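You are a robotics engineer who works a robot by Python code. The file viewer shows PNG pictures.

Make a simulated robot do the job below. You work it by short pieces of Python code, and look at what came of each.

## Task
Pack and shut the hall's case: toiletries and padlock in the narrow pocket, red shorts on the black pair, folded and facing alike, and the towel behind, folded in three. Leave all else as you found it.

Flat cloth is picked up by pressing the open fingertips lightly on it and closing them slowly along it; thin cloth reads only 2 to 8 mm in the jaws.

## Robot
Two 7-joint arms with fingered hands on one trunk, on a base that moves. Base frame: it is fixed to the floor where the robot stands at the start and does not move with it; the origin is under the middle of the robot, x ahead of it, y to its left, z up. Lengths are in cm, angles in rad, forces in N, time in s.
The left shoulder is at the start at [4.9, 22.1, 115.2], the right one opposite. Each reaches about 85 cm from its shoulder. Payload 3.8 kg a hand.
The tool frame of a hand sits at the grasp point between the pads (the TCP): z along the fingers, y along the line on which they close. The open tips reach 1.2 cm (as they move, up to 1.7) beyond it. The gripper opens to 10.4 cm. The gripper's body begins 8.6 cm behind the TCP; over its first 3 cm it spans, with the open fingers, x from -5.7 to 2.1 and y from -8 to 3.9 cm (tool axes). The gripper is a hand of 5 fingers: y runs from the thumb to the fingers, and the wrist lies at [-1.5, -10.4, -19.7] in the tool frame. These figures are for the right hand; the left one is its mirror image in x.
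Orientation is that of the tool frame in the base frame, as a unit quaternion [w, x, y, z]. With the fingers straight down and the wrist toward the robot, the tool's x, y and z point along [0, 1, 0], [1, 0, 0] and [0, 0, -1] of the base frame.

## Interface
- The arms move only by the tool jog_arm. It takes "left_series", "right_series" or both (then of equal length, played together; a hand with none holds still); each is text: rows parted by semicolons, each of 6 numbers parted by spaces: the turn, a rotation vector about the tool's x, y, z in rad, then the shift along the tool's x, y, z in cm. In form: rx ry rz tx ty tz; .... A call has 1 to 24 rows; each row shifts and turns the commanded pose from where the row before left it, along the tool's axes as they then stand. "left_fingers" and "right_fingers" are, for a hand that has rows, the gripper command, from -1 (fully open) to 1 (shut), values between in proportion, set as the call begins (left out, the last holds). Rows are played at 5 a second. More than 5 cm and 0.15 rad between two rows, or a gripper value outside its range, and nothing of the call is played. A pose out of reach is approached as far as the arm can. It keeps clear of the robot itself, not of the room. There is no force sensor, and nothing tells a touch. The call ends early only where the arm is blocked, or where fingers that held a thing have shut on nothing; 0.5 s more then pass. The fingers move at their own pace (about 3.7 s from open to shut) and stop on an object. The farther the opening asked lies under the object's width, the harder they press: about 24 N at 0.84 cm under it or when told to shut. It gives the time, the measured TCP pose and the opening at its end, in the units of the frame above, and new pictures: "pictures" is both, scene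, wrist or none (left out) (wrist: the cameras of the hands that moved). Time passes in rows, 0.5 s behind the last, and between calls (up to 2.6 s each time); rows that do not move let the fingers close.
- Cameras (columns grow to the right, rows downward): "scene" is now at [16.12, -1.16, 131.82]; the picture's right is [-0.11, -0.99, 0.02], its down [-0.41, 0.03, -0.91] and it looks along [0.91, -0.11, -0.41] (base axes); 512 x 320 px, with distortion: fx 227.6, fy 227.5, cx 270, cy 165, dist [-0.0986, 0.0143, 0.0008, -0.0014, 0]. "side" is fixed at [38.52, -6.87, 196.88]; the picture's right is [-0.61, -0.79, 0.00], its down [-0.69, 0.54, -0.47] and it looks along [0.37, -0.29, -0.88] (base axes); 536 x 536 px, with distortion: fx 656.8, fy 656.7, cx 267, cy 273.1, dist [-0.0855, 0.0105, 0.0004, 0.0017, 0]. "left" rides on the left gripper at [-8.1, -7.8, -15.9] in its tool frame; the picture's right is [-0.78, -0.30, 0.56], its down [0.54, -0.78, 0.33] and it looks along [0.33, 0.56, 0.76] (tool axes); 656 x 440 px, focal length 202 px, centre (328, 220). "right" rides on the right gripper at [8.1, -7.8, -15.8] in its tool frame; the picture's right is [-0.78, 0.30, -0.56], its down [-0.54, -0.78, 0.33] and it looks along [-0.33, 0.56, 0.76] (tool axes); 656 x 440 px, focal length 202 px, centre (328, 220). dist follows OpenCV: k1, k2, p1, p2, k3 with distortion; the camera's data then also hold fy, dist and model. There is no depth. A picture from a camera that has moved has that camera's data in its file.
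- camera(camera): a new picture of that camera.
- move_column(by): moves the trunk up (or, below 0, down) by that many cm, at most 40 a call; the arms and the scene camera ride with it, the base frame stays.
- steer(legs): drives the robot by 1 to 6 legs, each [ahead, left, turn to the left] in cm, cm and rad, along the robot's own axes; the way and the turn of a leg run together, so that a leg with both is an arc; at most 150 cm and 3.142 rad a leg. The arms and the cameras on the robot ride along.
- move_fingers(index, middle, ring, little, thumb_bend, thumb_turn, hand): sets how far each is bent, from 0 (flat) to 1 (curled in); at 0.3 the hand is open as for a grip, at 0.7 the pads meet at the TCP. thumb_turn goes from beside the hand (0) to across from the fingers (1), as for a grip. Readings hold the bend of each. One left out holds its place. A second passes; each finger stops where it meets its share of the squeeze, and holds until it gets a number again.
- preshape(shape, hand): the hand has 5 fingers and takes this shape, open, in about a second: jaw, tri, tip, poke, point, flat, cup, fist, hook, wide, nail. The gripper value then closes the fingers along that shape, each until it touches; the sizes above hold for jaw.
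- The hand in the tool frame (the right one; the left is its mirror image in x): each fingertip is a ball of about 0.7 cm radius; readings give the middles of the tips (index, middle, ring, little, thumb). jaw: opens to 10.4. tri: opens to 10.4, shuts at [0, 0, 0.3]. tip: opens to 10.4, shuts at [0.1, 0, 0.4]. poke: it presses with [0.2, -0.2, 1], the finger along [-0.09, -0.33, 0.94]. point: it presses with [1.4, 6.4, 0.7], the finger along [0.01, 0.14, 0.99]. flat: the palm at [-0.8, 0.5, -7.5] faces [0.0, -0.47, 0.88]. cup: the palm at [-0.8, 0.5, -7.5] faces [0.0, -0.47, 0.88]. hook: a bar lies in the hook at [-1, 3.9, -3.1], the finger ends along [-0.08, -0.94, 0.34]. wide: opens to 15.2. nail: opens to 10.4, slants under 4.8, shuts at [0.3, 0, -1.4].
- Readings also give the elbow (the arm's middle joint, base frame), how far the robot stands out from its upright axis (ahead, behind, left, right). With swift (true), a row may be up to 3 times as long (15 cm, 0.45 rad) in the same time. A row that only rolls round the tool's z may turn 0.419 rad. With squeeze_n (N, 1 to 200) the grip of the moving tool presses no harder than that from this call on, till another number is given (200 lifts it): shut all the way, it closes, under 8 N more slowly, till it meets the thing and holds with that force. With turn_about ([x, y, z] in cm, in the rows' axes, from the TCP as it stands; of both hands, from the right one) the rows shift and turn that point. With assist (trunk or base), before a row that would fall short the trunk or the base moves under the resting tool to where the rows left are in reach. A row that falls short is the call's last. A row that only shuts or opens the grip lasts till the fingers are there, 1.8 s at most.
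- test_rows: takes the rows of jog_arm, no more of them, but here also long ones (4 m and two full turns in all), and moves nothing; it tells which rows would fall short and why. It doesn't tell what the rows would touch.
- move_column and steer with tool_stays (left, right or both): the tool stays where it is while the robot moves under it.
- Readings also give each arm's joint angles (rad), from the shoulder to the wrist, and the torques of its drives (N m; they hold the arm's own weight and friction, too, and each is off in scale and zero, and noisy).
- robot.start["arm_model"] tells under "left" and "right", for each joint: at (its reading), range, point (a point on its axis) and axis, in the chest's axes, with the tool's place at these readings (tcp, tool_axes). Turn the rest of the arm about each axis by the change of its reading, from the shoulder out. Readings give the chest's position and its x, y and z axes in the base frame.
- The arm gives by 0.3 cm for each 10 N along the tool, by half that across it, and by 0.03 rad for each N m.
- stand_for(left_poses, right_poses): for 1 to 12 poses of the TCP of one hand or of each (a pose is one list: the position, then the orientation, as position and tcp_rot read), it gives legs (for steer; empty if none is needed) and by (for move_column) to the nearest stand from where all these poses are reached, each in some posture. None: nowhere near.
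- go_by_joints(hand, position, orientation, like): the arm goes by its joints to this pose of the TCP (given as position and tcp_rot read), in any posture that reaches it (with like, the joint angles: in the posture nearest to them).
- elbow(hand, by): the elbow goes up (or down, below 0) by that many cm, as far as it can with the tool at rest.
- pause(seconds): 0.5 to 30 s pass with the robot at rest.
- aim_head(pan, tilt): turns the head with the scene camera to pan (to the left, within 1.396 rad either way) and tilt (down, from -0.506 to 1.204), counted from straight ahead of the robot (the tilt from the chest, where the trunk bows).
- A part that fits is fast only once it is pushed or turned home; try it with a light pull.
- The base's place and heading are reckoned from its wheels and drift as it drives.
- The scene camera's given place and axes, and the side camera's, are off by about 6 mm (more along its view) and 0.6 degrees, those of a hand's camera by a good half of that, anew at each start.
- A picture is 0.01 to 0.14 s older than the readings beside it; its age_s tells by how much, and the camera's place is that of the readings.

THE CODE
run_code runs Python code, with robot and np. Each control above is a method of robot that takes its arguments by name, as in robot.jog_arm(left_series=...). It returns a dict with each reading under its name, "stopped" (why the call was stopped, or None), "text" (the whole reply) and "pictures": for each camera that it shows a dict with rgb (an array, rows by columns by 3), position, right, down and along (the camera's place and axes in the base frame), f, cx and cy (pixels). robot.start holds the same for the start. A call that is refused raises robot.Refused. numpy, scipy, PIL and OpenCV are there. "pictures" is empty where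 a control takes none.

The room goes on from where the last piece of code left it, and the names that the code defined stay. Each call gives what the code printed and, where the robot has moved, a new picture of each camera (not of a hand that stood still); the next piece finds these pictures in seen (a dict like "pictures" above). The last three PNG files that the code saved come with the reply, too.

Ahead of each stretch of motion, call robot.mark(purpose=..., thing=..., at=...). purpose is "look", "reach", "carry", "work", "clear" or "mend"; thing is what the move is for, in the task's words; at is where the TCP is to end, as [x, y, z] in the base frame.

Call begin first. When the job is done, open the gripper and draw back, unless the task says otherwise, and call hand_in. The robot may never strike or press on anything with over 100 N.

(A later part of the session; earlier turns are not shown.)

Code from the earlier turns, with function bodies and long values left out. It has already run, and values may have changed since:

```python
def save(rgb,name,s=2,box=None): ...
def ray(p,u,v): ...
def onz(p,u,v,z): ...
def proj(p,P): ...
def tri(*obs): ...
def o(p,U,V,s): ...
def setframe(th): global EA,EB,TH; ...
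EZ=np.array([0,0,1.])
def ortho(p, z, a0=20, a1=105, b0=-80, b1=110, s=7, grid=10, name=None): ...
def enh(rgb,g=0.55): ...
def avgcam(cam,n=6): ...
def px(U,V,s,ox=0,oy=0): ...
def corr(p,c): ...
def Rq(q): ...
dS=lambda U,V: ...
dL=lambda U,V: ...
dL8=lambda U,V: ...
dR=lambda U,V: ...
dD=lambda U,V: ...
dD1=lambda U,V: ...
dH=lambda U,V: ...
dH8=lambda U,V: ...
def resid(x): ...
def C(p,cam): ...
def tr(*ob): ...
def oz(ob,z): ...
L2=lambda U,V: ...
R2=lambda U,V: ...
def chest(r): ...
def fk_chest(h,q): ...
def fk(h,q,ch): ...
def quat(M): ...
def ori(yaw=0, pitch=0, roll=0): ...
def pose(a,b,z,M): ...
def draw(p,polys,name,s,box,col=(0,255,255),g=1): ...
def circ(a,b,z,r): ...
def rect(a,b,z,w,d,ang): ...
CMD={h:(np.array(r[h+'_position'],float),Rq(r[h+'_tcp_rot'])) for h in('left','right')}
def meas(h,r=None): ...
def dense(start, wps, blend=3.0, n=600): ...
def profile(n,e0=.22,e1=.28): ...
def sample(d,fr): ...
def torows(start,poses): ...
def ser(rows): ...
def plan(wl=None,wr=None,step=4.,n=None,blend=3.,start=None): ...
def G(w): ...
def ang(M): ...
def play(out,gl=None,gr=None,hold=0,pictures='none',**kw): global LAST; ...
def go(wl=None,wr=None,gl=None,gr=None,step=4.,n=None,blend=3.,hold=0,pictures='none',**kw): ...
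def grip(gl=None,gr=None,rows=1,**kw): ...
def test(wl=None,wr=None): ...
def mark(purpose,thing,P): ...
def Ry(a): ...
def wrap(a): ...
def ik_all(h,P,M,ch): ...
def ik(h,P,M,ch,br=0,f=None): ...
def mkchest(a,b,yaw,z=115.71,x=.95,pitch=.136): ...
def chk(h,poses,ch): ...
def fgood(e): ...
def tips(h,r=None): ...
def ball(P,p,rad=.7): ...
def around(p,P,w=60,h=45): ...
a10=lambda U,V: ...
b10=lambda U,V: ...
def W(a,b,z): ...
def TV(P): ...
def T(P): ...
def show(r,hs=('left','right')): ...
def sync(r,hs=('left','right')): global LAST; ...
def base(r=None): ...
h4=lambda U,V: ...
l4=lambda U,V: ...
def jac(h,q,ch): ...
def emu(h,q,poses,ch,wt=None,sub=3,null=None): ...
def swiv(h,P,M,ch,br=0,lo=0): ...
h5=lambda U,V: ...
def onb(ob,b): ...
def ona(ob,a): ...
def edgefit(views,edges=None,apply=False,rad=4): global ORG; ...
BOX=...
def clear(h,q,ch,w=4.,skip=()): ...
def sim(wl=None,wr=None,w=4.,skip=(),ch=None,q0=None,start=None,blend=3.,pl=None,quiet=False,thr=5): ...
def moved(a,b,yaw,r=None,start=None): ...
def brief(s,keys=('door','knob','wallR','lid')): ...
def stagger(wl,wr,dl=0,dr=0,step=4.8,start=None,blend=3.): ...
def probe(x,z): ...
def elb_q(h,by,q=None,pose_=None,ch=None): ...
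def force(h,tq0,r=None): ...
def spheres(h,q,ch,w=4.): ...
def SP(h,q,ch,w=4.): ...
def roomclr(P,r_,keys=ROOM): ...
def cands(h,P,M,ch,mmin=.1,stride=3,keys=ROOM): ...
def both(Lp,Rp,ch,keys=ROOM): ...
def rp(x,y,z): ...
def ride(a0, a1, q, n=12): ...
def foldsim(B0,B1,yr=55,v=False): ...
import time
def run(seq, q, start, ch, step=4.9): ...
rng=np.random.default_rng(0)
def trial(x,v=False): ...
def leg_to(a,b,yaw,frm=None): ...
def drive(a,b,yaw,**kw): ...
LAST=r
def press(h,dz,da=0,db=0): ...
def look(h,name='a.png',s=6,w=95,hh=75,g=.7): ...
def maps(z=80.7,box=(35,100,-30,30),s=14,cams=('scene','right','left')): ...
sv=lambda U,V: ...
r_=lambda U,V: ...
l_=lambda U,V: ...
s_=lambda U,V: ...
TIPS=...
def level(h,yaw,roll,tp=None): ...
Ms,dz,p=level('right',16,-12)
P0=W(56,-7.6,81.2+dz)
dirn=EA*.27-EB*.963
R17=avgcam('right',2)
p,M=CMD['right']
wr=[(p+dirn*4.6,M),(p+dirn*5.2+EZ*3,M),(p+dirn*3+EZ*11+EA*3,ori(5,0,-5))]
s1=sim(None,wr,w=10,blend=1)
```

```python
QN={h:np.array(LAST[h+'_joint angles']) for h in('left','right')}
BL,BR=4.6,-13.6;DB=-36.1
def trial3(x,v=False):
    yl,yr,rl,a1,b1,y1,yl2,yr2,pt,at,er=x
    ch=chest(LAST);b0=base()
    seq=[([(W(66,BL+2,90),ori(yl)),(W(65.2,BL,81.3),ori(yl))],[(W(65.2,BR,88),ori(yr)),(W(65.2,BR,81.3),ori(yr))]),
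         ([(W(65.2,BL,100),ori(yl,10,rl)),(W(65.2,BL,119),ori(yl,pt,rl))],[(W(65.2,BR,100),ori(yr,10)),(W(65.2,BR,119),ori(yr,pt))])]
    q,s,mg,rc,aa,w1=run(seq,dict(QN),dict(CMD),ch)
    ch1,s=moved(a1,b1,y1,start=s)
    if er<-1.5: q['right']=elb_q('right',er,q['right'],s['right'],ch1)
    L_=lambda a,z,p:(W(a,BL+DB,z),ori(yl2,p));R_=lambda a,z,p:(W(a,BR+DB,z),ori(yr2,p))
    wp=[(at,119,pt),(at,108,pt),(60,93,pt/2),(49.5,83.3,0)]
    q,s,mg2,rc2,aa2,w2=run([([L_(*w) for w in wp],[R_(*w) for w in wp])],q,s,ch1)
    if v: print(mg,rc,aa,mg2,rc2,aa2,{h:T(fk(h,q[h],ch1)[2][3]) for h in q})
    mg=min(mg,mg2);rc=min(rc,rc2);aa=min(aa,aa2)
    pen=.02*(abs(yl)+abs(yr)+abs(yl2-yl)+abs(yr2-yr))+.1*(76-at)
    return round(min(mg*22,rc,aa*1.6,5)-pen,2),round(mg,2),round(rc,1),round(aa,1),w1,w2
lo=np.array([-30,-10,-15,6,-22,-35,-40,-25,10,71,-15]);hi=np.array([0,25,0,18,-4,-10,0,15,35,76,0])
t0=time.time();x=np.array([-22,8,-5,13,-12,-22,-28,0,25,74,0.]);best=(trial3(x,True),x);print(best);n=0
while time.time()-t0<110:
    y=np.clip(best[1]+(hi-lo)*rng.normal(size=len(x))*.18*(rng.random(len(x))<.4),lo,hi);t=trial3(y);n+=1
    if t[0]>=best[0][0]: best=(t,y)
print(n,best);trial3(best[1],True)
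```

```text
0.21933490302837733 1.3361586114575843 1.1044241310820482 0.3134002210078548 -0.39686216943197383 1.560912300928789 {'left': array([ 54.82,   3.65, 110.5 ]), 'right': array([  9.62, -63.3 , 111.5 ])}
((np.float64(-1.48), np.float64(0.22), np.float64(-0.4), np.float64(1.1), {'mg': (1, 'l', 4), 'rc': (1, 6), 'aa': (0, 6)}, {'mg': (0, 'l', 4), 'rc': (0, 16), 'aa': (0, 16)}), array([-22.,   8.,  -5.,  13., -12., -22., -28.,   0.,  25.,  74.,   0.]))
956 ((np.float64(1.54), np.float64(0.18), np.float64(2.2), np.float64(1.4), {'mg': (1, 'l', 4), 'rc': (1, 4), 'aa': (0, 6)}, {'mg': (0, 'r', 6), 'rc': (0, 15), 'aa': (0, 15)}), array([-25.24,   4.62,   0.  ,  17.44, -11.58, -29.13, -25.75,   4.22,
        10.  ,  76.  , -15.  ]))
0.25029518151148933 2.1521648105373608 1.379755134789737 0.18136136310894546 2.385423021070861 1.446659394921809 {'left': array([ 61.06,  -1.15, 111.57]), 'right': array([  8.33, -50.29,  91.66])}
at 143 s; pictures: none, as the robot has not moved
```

```python
BL,BR=5.6,-14.0
def trial4(x,v=False):
    yl,yr,rl,a1,b1,y1,yl2,yr2,pt,at,er,rr=x
    ch,s=moved(a1,b1,y1);q=dict(QN)
    if er<-1.5: q['right']=elb_q('right',er,q['right'],s['right'],ch)
    L_=lambda a,z,p:(W(a,BL+DB,z),ori(yl2,p));R_=lambda a,z,p:(W(a,BR+DB,z),ori(yr2,p,rr))
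    wp=[(at,119,pt),(at,108,pt),(60,93,pt/2),(49.5,83.3,0)]
    seq=[([(W(66,BL+2,90),ori(yl)),(W(65.2,BL,81.3),ori(yl))],[(W(65.2,BR,90),ori(yr)),(W(65.2,BR,81.3),ori(yr))]),
         ([(W(65.2,BL,100),ori(yl,10,rl)),(W(65.2,BL,119),ori(yl,pt,rl))],[(W(65.2,BR,100),ori(yr,10)),(W(65.2,BR,119),ori(yr,pt))]),
         ([L_(*w) for w in wp],[R_(*w) for w in wp])]
    q,s,mg,rc,aa,w1=run(seq,q,s,ch)
    if v: print(mg,rc,aa,{h:T(fk(h,q[h],ch)[2][3]) for h in q})
    pen=.015*(abs(yl)+abs(yr)+abs(yl2-yl)+abs(yr2-yr))+.1*(76-at)+(.3 if er<-1.5 else 0)
    return round(min(mg*22,rc,aa*1.5,4.5)-pen,2),round(mg,2),round(rc,1),round(aa,1),w1
lo=np.array([-30,-10,-15,8,-18,-35,-40,-25,5,71,-12,-12]);hi=np.array([0,25,0,17,0,-10,0,15,35,76,0,0])
t0=time.time();x=np.array([-22,5,0,15,-8,-22,-28,0,20,74,0.,0]);best=(trial4(x,True),x);print(best);n=0
while time.time()-t0<110:
    y=np.clip(best[1]+(hi-lo)*rng.normal(size=len(x))*.18*(rng.random(len(x))<.4),lo,hi);t=trial4(y);n+=1
    if t[0]>=best[0][0]: best=(t,y)
print(n,best);trial4(best[1],True)
```

```text
0.0026007080749708145 -1.2111196581364787 2.076093189943012 {'left': array([ 56.03,   4.32, 109.36]), 'right': array([  8.22, -59.14, 111.79])}
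((np.float64(-1.98), np.float64(0.0), np.float64(-1.2), np.float64(2.1), {'mg': (1, 'l', 4), 'rc': (1, 4), 'aa': (0, 8)}), array([-22.,   5.,   0.,  15.,  -8., -22., -28.,   0.,  20.,  74.,   0.,
         0.]))
686 ((np.float64(2.43), np.float64(0.14), np.float64(2.8), np.float64(1.9), {'mg': (1, 'l', 4), 'rc': (2, 21), 'aa': (2, 21)}), array([-23.99,   2.16,   0.  ,  13.39,   0.  , -19.32, -24.24,   1.84,
        11.46,  76.  ,   0.  ,  -1.06]))
0.1353804047105216 2.8263858020434727 1.9095351913908423 {'left': array([ 50.91,   4.92, 112.6 ]), 'right': array([  7.56, -51.35, 112.52])}
at 143 s; pictures: none, as the robot has not moved
```

```python
b0=base()
def trial5(x,v=False):
    yl,yr,yl2,yr2,pt,pt2,at,ah,rr,zt=x
    L_=lambda a,z,p:(W(a,BL+DB,z),ori(yl2,p));R_=lambda a,z,p:(W(a,BR+DB,z),ori(yr2,p,rr))
    wp=[(ah,zt,pt2),(at,108,pt2),(60,93,pt2/2),(49.5,83.3,0)]
    seq=[([(W(67,BL,90),ori(yl)),(W(65.2,BL,81.3),ori(yl))],[(W(65.2,BR,90),ori(yr)),(W(65.2,BR,81.3),ori(yr))]),
         ([(W(65.2,BL,100),ori(yl,pt/2)),(W(66,BL-3,zt),ori(yl,pt))],[(W(65.2,BR,100),ori(yr,pt/2)),(W(66,BR-3,zt),ori(yr,pt))]),
         ([L_(*w) for w in wp],[R_(*w) for w in wp])]
    q,s,mg,rc,aa,w1=run(seq,dict(QN),dict(CMD),chest(LAST))
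    if v: print(mg,rc,aa)
    pen=.015*(abs(yl)+abs(yr)+abs(yl2-yl)+abs(yr2-yr))+.12*(76-at)
    return round(min(mg*22,rc,aa*1.5,4.5)-pen,2),round(mg,2),round(rc,1),round(aa,1),w1
lo=np.array([-30,-10,-40,-25,0,5,70,66,-12,118]);hi=np.array([0,25,0,15,30,35,76,74,0,119])
t0=time.time();x=np.array([-24,2,-25,2,10,20,74,70,-2.,118.5]);best=(trial5(x,True),x);print(best);n=0
while time.time()-t0<70:
    y=np.clip(best[1]+(hi-lo)*rng.normal(size=len(x))*.18*(rng.random(len(x))<.4),lo,hi);t=trial5(y);n+=1
    if t[0]>=best[0][0]: best=(t,y)
print(n,best);trial5(best[1],True)
test([(W(67,BL,90),ori(-24)),(W(65.2,BL,81.3),ori(-24))],[(W(65.2,BR,90),ori(2)),(W(65.2,BR,81.3),ori(2))])
```

```text
0.22666965387718893 2.3914316042968187 1.8294063020446525
((np.float64(1.75), np.float64(0.23), np.float64(2.4), np.float64(1.8), {'mg': (2, 'l', 2), 'rc': (1, 4), 'aa': (2, 19)}), array([-24. ,   2. , -25. ,   2. ,  10. ,  20. ,  74. ,  70. ,  -2. ,
       118.5]))
496 ((np.float64(2.58), np.float64(0.27), np.float64(3.1), np.float64(2.1), {'mg': (2, 'l', 2), 'rc': (1, 2), 'aa': (0, 4)}), array([-24.  ,   1.79, -30.  ,   1.29,   0.  ,  35.  ,  76.  ,  74.  ,
        -3.73, 118.5 ]))
0.26919482128770955 3.061374698562256 2.0618200009299605
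every row is in reach
left fingertips at the last pose, as now bent (base frame): [[53.4, 40.7, 81.0], [53.1, 42.4, 81.0], [49.7, 43.5, 86.9], [49.4, 44.5, 87.6], [48.2, 40.7, 81.1]]
right fingertips at the last pose, as now bent (base frame): [[66.0, 29.1, 81.1], [67.1, 27.6, 80.9], [62.7, 22.4, 86.9], [63.3, 21.5, 87.5], [57.0, 21.3, 81.2]]
at 146 s; pictures: scene, side
```

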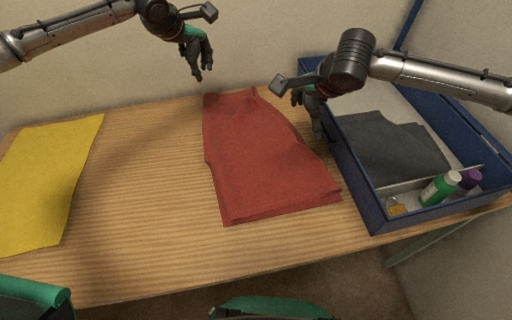

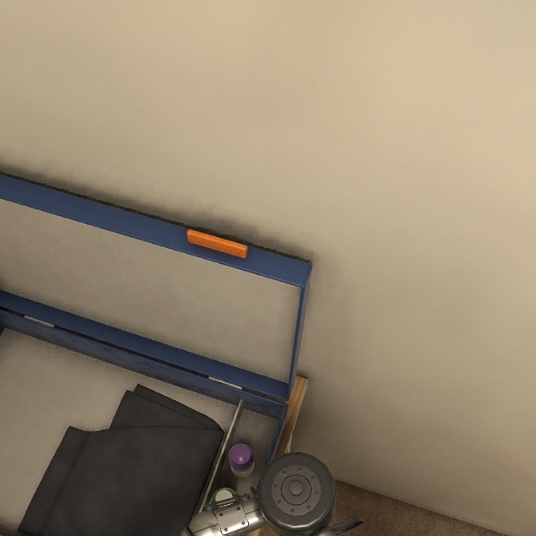

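```python
BL,BR=5.2,-14.0;Ml,Mr=ori(-21),ori(6)
wl=[(W(68,BL,90),Ml),(W(65.3,BL,85),Ml),(W(65.3,BL,82.4),Ml)];wr=[(W(65,BR-.5,88),Mr),(W(65.3,BR,85),Mr),(W(65.3,BR,82.4),Mr)]
s1=sim(wl,wr,w=7)
if s1['aa'][0]>1.2:
    mark('reach','red shorts',W(65.3,BR,81.3))
    r=go(wl,wr,gl=G(7),gr=G(7),step=3.2,blend=2)
    for h,nm in(('left','a.png'),('right','b.png')):
        p_=avgcam(h,2);q=C(p_,h);draw(q,[np.array([t*[1,1,0]+[0,0,80.5]]) for t in tips(h)[[0,1,4]]],nm,4,around(q,meas(h)[0],140,110),g=.7);print(T(tips(h))[[0,1,4]])
```

```text
left n 11 margin 0.43 j4@8 end q [ 1.57  1.06 -1.82  2.06  0.68 -0.99  1.27] elbow [ 46.64  40.19 112.3 ] {'door': (4.0, 'up', 7), 'table': (1.1, 'tip', 10)}
right n 11 margin 0.64 j4@0 end q [ 1.47  0.49 -1.66  1.62  0.83 -0.94  0.95] elbow [ 31.5  -38.58 108.85] {'table': (1.1, 'tip', 10), 'caseL': (4.7, 'palm', 10), 'handle': (3.1, 'curl', 10)}
arm-arm (1.6, 'cam', 'cam', 8)
t 149.4 stopped None
  left tcp [65.22  5.18 82.44] err [-0.08 -0.02  0.04] 0.004 w 7.13 elbow [ 46.56  40.21 112.1 ] q [ 1.56  1.06 -1.81  2.06  0.68 -1.    1.26] tq [ 9.55  0.86  4.11  2.76 -0.55  0.13 -0.04]
  right tcp [ 65.24 -14.05  82.38] err [-0.06 -0.05 -0.02] 0.004 w 7.03 elbow [ 31.49 -38.6  108.8 ] q [ 1.47  0.49 -1.66  1.62  0.83 -0.95  0.95] tq [21.53 -0.24  7.45  1.07 -0.7   0.44 -0.1 ]
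[[68.76  2.8  82.  ]
 [69.48  4.53 82.05]
 [61.21  6.73 82.17]]
[[ 69.39 -12.7   82.  ]
 [ 69.53 -14.54  82.  ]
 [ 60.91 -14.52  82.11]]
at 149 s; pictures: scene, right, left, side, a.png, b.png
```

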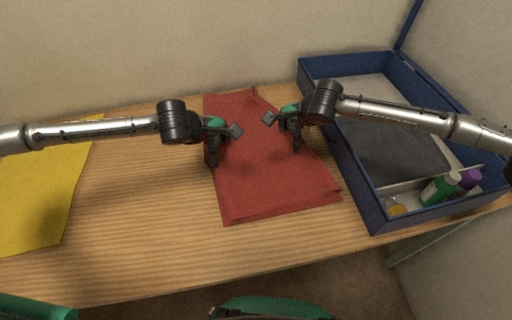

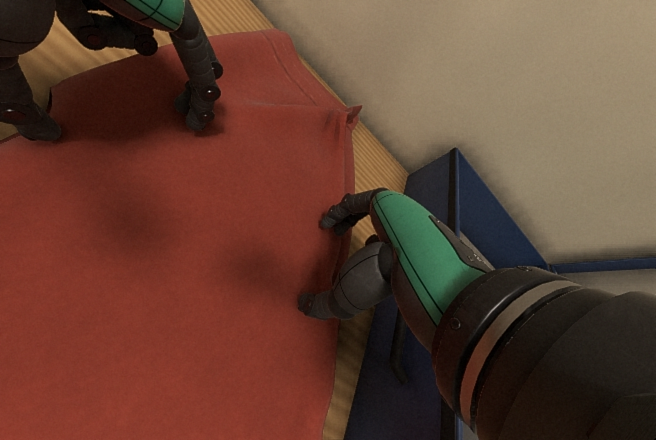

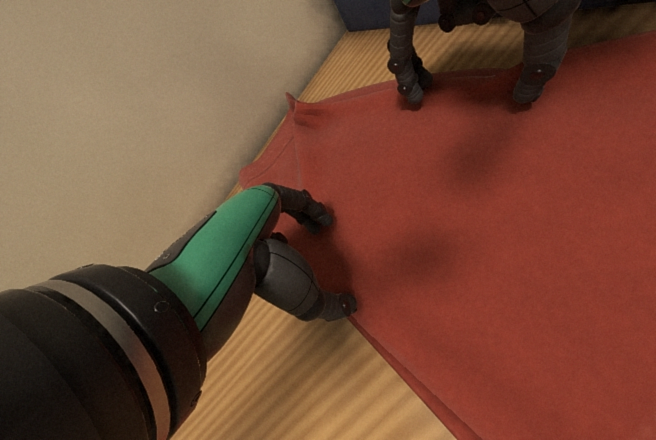

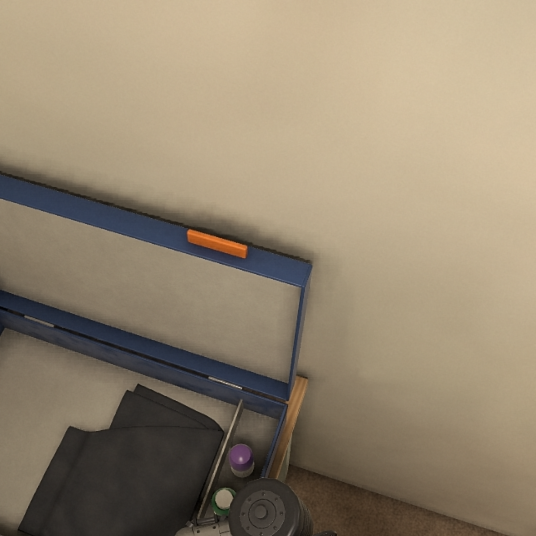

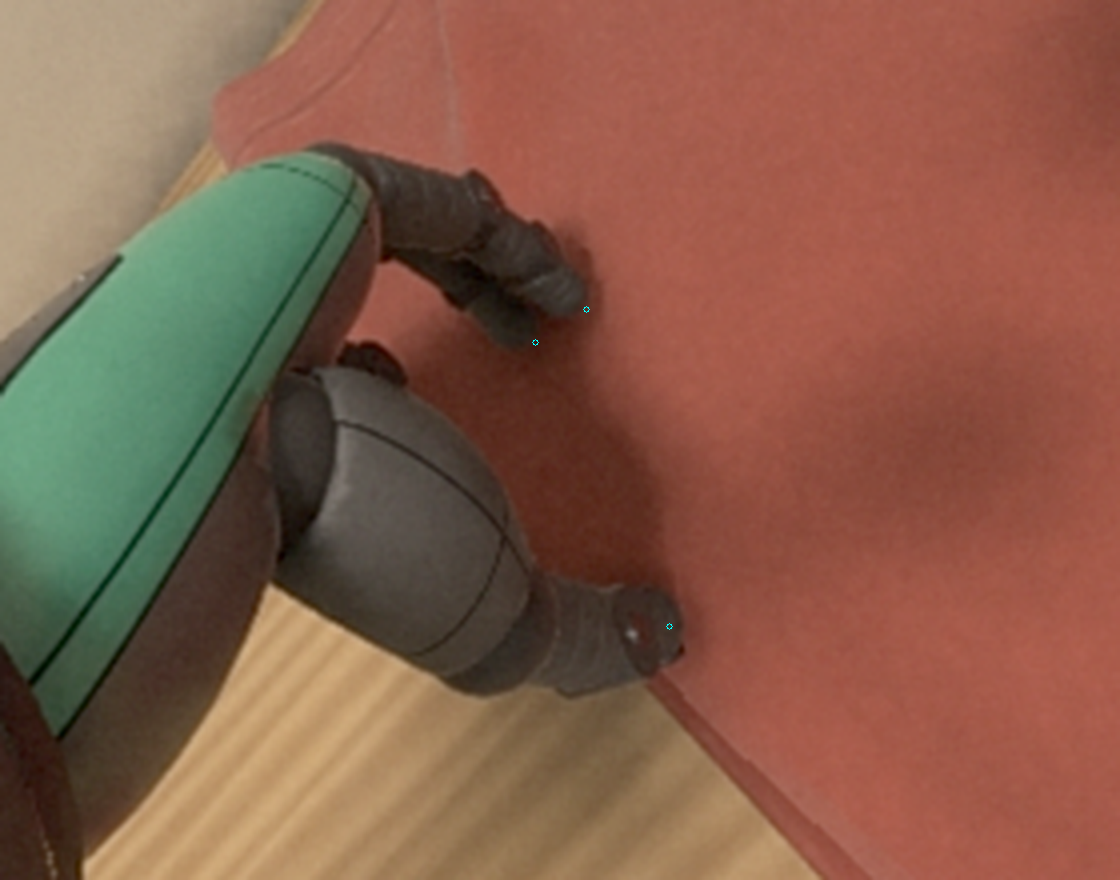

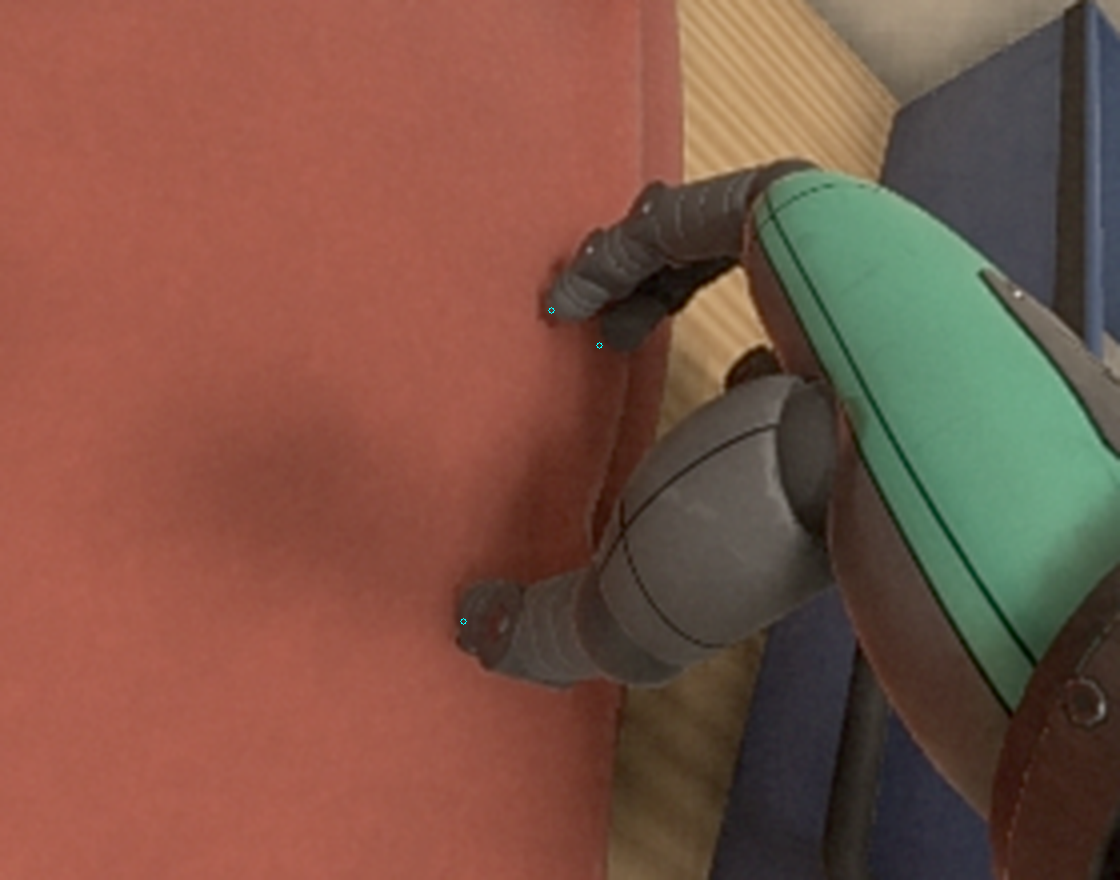

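```python
def down(zl=None,zr=None,dl=(0,0),dr=(0,0),step=.6):
    t0={h:np.array(LAST[h+'_joint torques']) for h in('left','right')};e0={h:TV(meas(h)[0]-CMD[h][0]) for h in t0};w={}
    for h,z,d in(('left',zl,dl),('right',zr,dr)):
        if z is not None: t=T(CMD[h][0]);w[h]=[(W(t[0]+d[0],t[1]+d[1],z),CMD[h][1])]
    r=go(w.get('left'),w.get('right'),step=step)
    out={h:(TV(meas(h)[0]-CMD[h][0])-e0[h])[2] for h in w}
    for h in w: print('  ',h,'dF',force(h,t0[h]),'give %.2f'%out[h])
    return out
mark('work','red shorts',W(65.3,BR,81.2))
g_=down(81.2,81.2,dl=(0,-.2),dr=(0,.2))
```

```text
t 150.3 stopped None
  left tcp [65.23  5.04 81.44] err [-0.07  0.04  0.24] 0.003 w 7.13 elbow [ 46.69  39.88 111.69] q [ 1.53  1.05 -1.81  2.05  0.66 -0.99  1.28] tq [ 8.11  0.31  3.51  3.73 -0.32  0.11  0.01]
  right tcp [ 65.25 -13.78  81.2 ] err [-0.05  0.02  0.  ] 0.004 w 7.03 elbow [ 31.56 -38.26 108.21] q [ 1.45  0.48 -1.67  1.6   0.81 -0.93  0.96] tq [20.6  -0.58  7.13  1.52 -0.71  0.57 -0.07]
   left dF [2.26 0.36 1.01] give 0.20
   right dF [ 0.42 -0.81  1.06] give 0.02
at 150 s; pictures: scene, right, left, side
```

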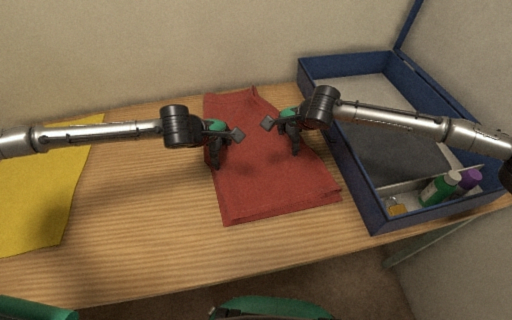

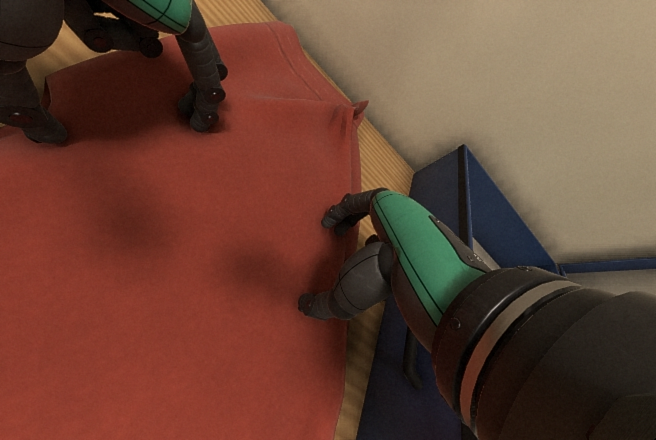

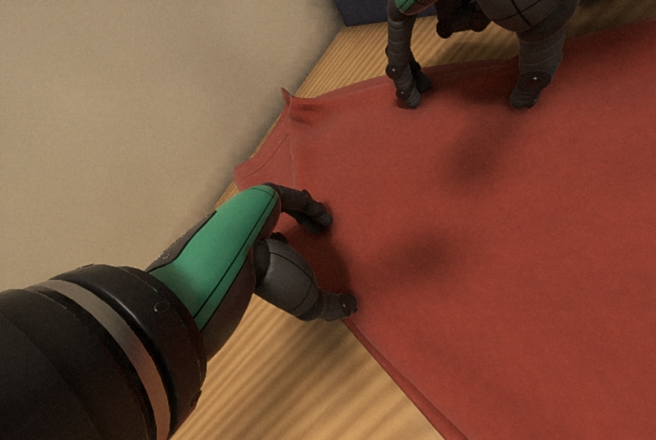

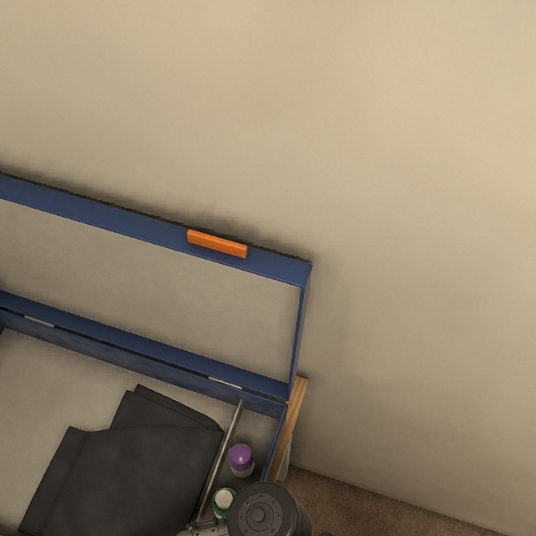

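```python
g_=down(None,81.0)
p,M=CMD['left'];pr,Mr_=CMD['right'];sk=.12 if g_['right']>.1 else .22
r=play({'left':[(p-EZ*.08*min(1,i/9),M) for i in range(1,15)],'right':[(pr-EZ*sk*min(1,i/6),Mr_) for i in range(1,15)]},gl=1,gr=1,squeeze_n=18)
print(r['left_fingertips'],r['right_fingertips'])
look('left','a.png',4,140,110);look('right','b.png',4,140,110);
```

```text
t 151.2 stopped None
  right tcp [ 65.28 -13.81  81.07] err [-0.02 -0.01  0.07] 0.004 w 7.03 elbow [ 31.58 -38.28 108.1 ] q [ 1.45  0.48 -1.67  1.6   0.8  -0.93  0.96] tq [19.71 -1.18  6.48  1.13 -0.41  0.34 -0.09]
   right dF [-1.59 -0.96  2.72] give 0.07
t 157.3 stopped None
  left tcp [65.16  4.86 81.49] err [-0.14 -0.14  0.37] 0.004 w 0.0 elbow [ 46.77  39.83 111.69] q [ 1.53  1.05 -1.81  2.05  0.65 -0.99  1.28] tq [ 7.08  1.7   1.99  1.74 -0.19 -0.71 -0.12]
  right tcp [ 65.28 -13.74  81.23] err [-0.02  0.06  0.45] 0.004 w 0.0 elbow [ 31.65 -38.2  108.4 ] q [ 1.46  0.48 -1.68  1.59  0.81 -0.92  0.97] tq [15.31  0.94  4.17  0.18 -0.08 -0.46 -0.19]
[[-0.51, 0.32, 0.47], [1.31, 0.28, 0.26], [2.53, -0.42, -6.62], [3.74, -0.42, -7.09], [0.03, -1.41, 0.34]] [[1.12, 0.04, 0.35], [-0.99, 0.07, 0.43], [-2.52, -0.44, -6.62], [-3.73, -0.65, -7.02], [0.1, -1.48, 0.41]]
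at 157 s; pictures: scene, right, left, side, a.png, b.png
```

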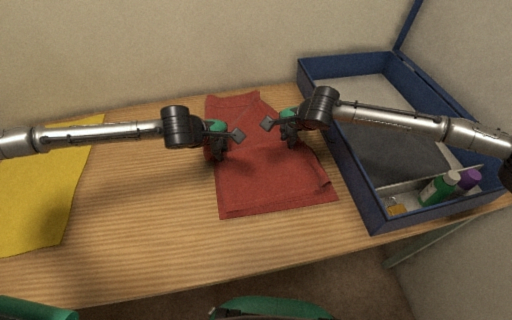

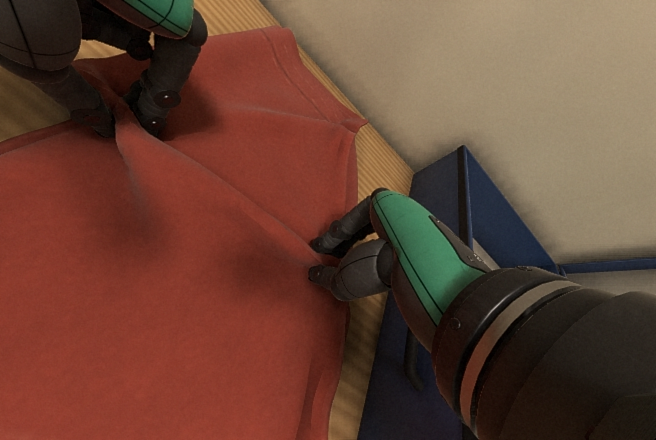

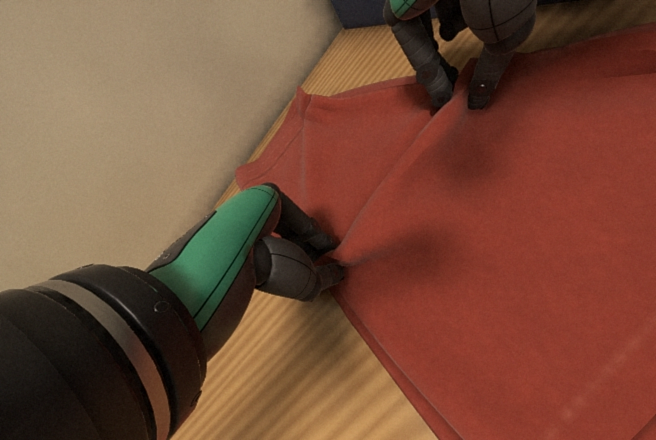

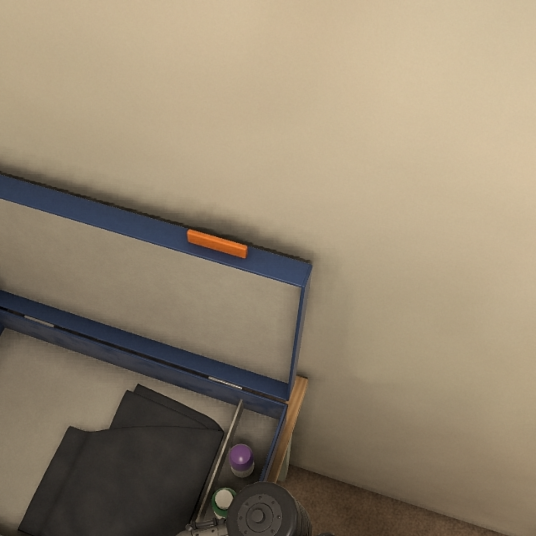

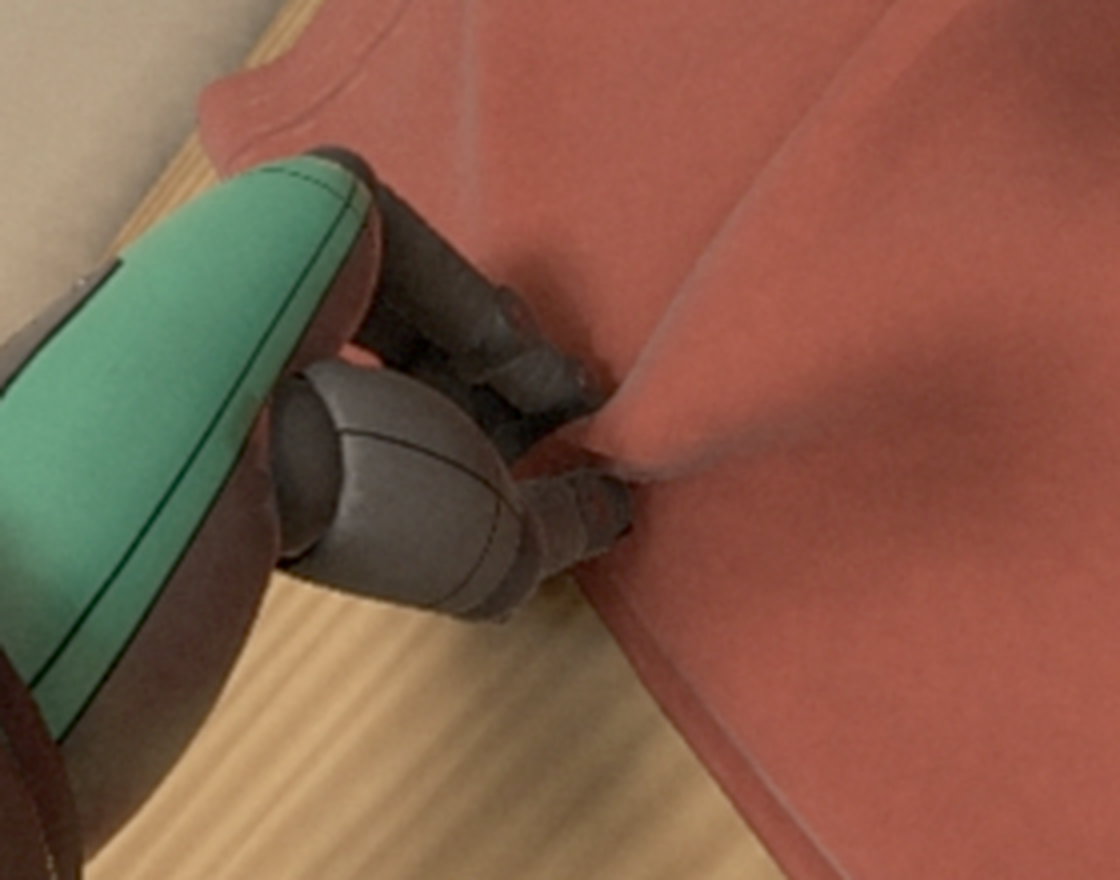

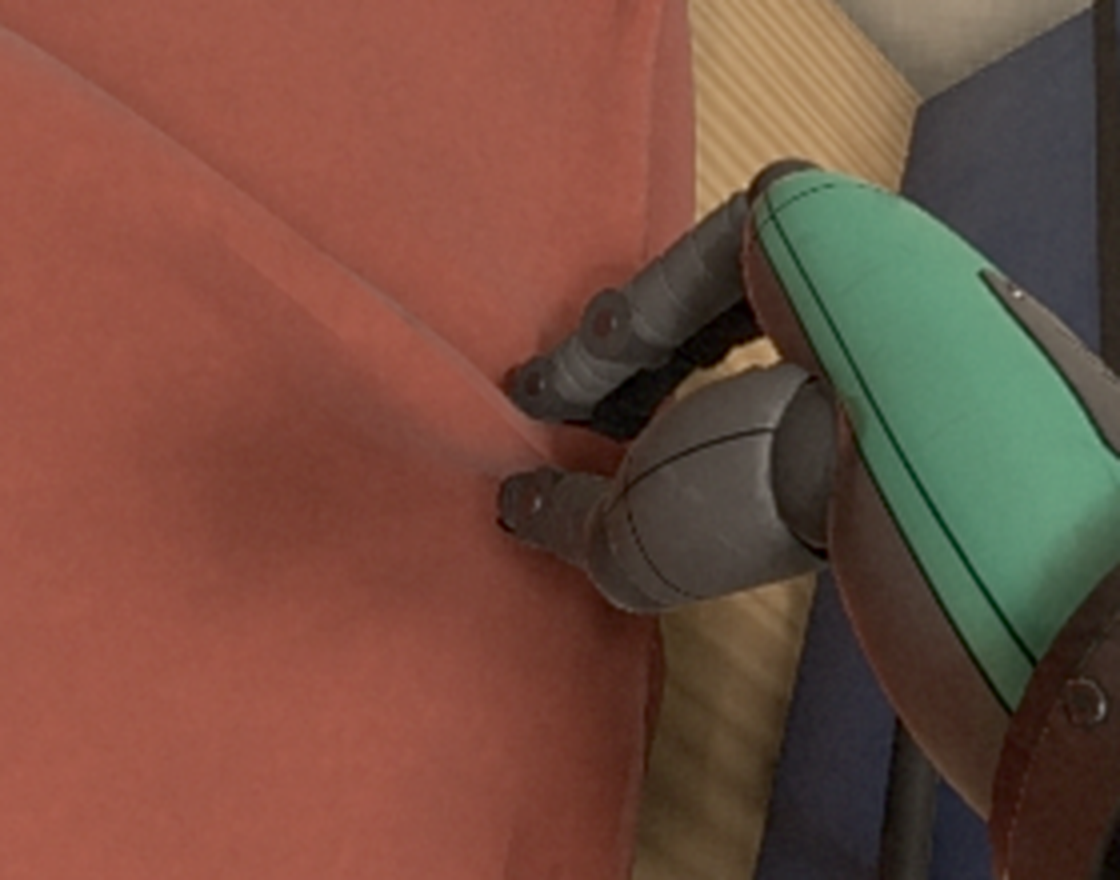

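```python
BL,BR=5.0,-13.8
mark('carry','red shorts',W(49.5,BR-36.1,83.3))
r=go([(W(65.3,BL,90.5),Ml)],[(W(65.3,BR,90.5),Mr)],step=1.5)
print(r['left_fingertips'],r['right_fingertips'])
H14=avgcam('scene',2);save(enh(H14['rgb'],.7),'a.png',6,(170,70,370,240));look('left','b.png',3,200,150);look('right','c.png',3,200,150);
```

```text
t 159.3 stopped None
  left tcp [65.23  4.97 90.57] err [-0.07 -0.03  0.07] 0.003 w 0.0 elbow [ 45.98  41.2  114.8 ] q [ 1.7   1.11 -1.72  2.14  0.9  -1.12  1.15] tq [ 9.46 -0.11  4.15  1.06 -0.73 -0.17 -0.1 ]
  right tcp [ 65.27 -13.81  90.44] err [-0.03 -0.01 -0.06] 0.004 w 0.0 elbow [ 31.55 -39.35 112.59] q [ 1.61  0.52 -1.6   1.7   0.98 -1.07  0.91] tq [22.57  0.36  7.86 -0.61 -0.97  0.09 -0.18]
[[-0.53, 0.39, 0.43], [1.31, 0.28, 0.26], [2.53, -0.42, -6.62], [3.74, -0.42, -7.09], [0.03, -1.41, 0.34]] [[1.09, 0.01, 0.35], [-0.99, 0.07, 0.43], [-2.52, -0.44, -6.62], [-3.73, -0.65, -7.02], [0.1, -1.48, 0.41]]
at 159 s; pictures: scene, right, left, side, a.png, b.png, c.png
```

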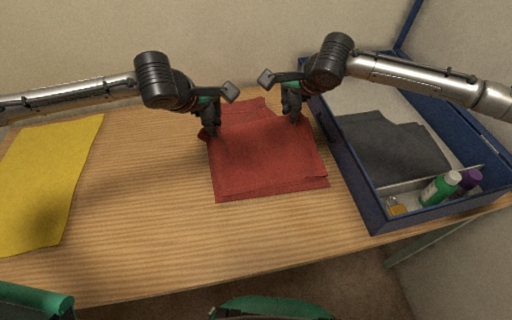

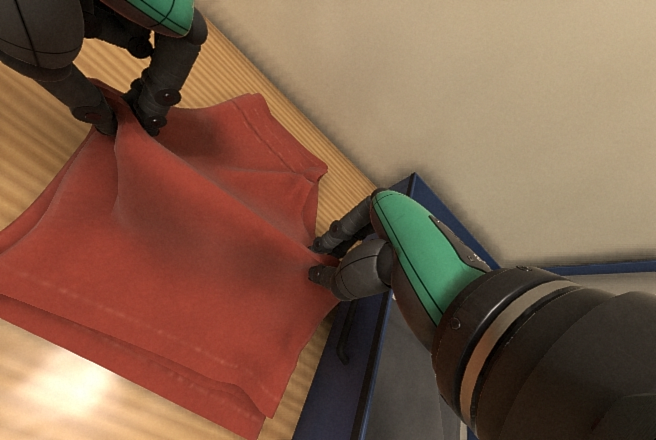

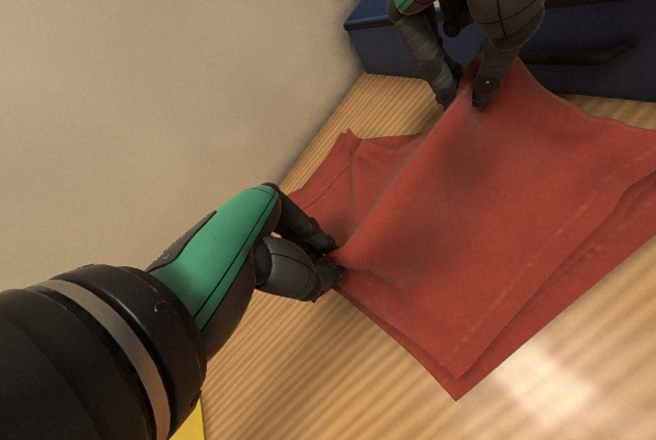

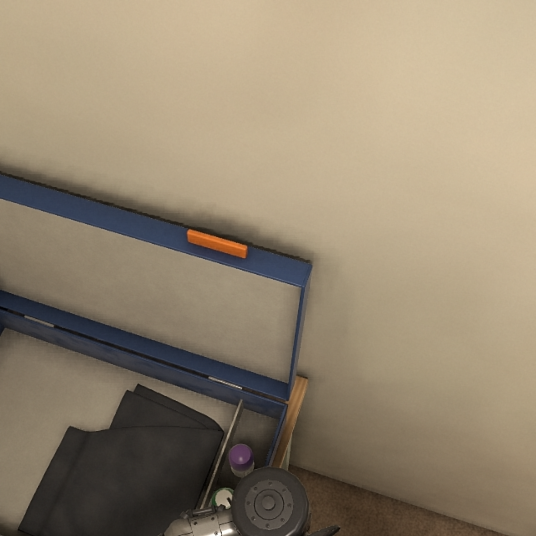

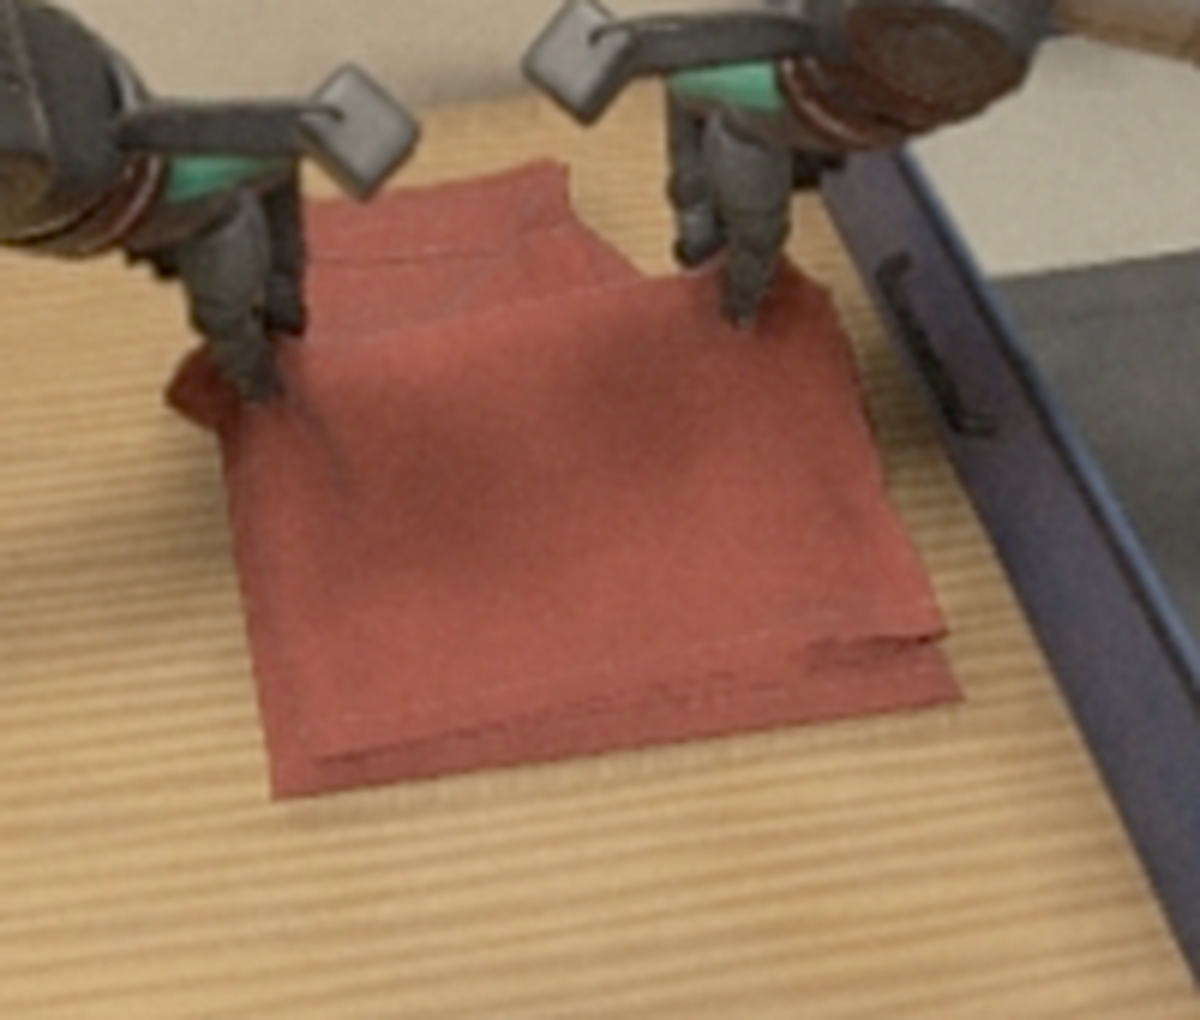

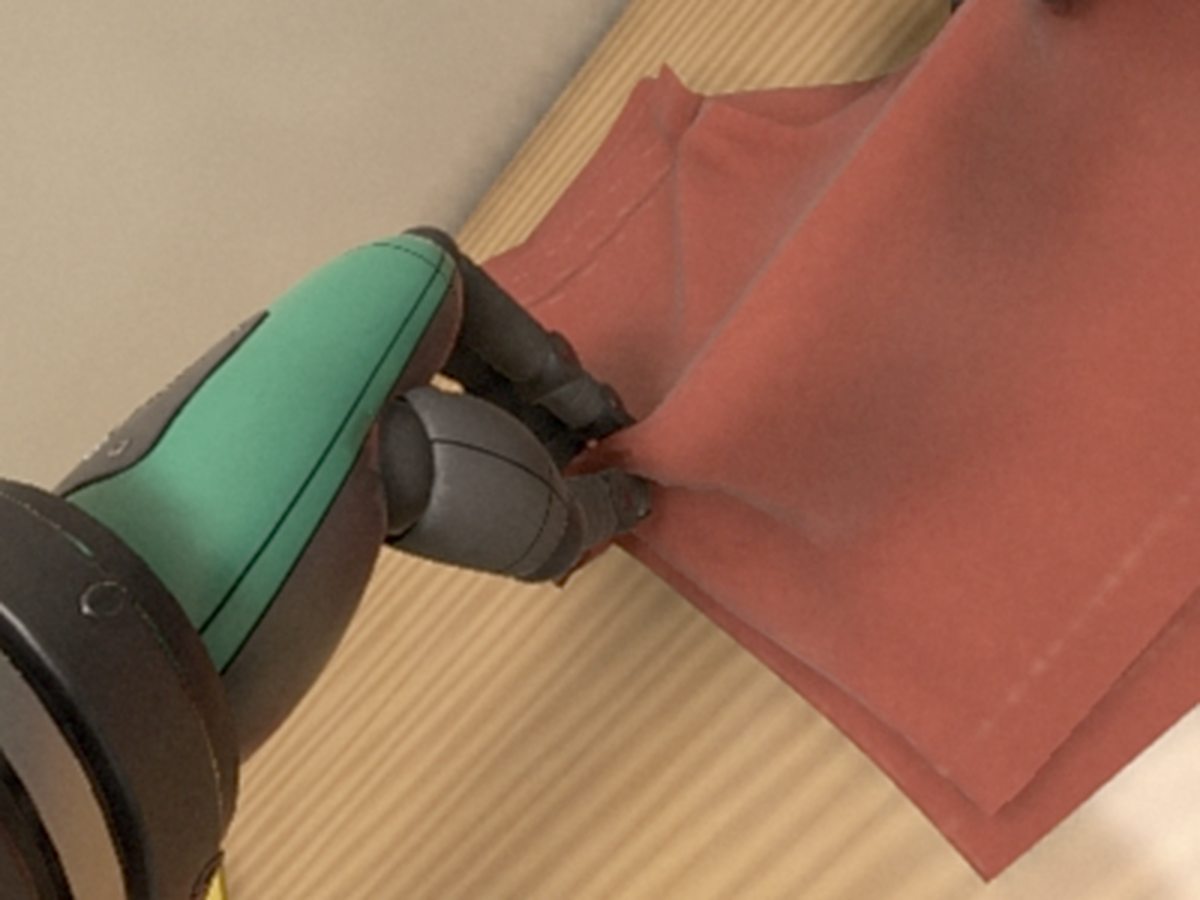

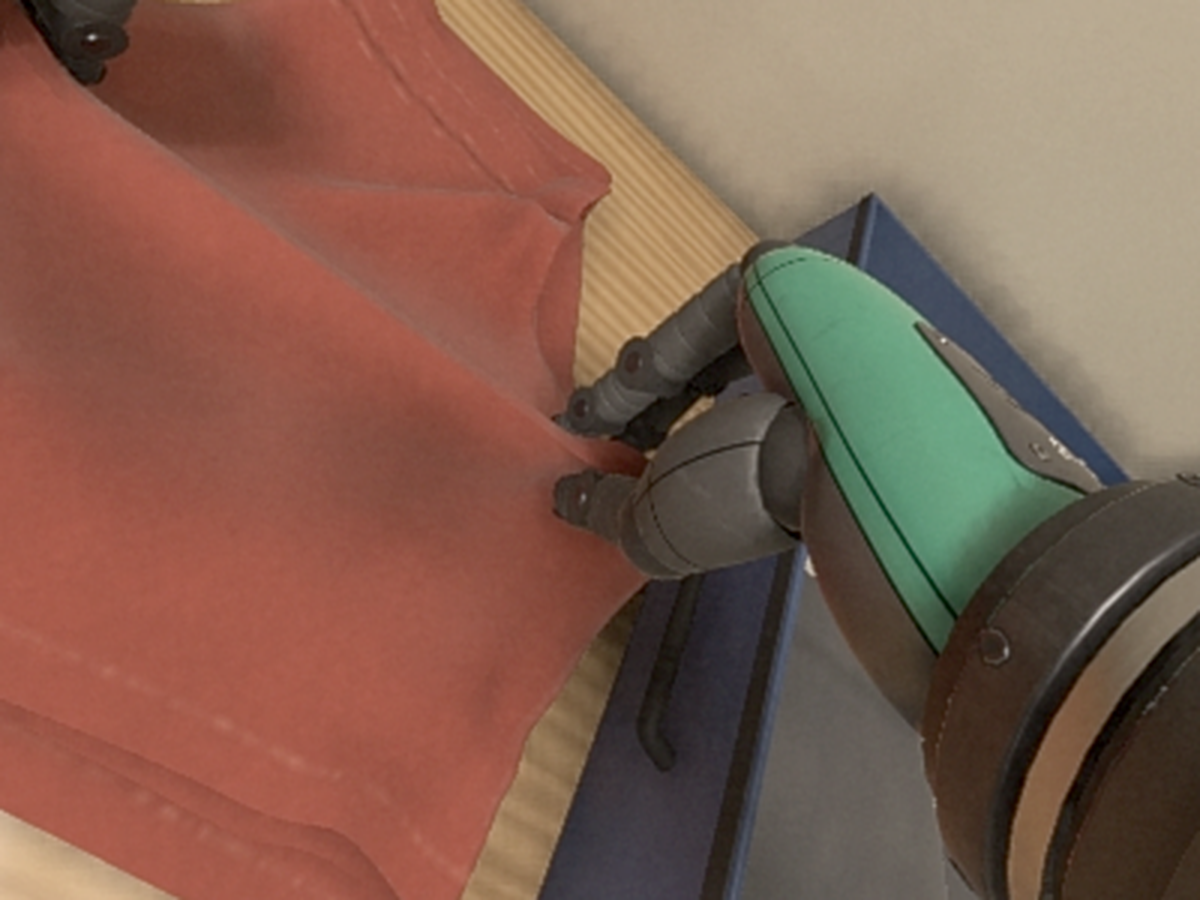

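```python
DB=-36.3
def LR(a,db,z,p,yl=-24,yr=3,rr=0): return (W(a,BL+db,z),ori(yl,p)),(W(a,BR+db,z),ori(yr,p,rr))
ws=[LR(65.8,0,104,2,-22,5),LR(67,-2,118.5,8),LR(70,-18,119.5,20,-26,2,-2),LR(75,DB,118.5,30,-28,2,-3)]
wl=[w[0] for w in ws];wr=[w[1] for w in ws]
s1=sim(wl,wr,w=1)
if s1['aa'][0]>1.2 and min(v[0] for v in s1['info'].values())>.1 and s1['info']['left'][1]['door'][0]>2:
    r=go(wl,wr,step=3.4,blend=3)
    print(r['left_fingertips'],r['right_fingertips'])
    H15=avgcam('scene',2);save(enh(H15['rgb'],.7),'a.png',4,(230,0,512,240))
```

```text
left n 32 margin 0.35 j2@31 end q [ 2.01 -0.05 -1.56  0.94  0.87 -1.    1.05] elbow [ 48.48   9.44 123.97] {'door': (3.3, 'up', 4)}
right n 32 margin 0.66 j6@13 end q [ 1.79  0.75 -1.17  0.95  1.52 -0.81 -0.22] elbow [ 26.37 -43.91 118.26] {}
arm-arm (1.2, 'cam', 'cam', 0)
at 159 s; pictures: none, as the robot has not moved
```

```python
r=go(wl,wr,step=3.4,blend=3)
print(r['left_fingertips'],r['right_fingertips'])
H15=avgcam('scene',2);save(enh(H15['rgb'],.7),'a.png',4,(230,0,512,240))
```

```text
t 165.2 stopped None
  left tcp [ 74.98 -31.36 118.56] err [-0.02 -0.06  0.06] 0.002 w 0.0 elbow [ 48.39   9.38 124.11] q [ 2.02 -0.06 -1.57  0.94  0.88 -1.    1.06] tq [14.07  1.97  3.31 -0.74 -1.11  0.44 -0.01]
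  right tcp [ 74.96 -50.21 118.48] err [-0.04 -0.11 -0.02] 0.004 w 0.0 elbow [ 26.32 -43.89 118.3 ] q [ 1.79  0.75 -1.17  0.95  1.51 -0.81 -0.22] tq [25.09 -0.92  6.55  1.35  0.09  1.42 -0.12]
[[-0.53, 0.43, 0.5], [1.31, 0.28, 0.26], [2.53, -0.42, -6.62], [3.74, -0.42, -7.09], [0.06, -1.29, 0.26]] [[1.09, 0.01, 0.35], [-0.99, 0.07, 0.43], [-2.52, -0.44, -6.62], [-3.73, -0.65, -7.02], [-0.04, -1.54, 0.4]]
at 166 s; pictures: scene, right, left, side, a.png
```

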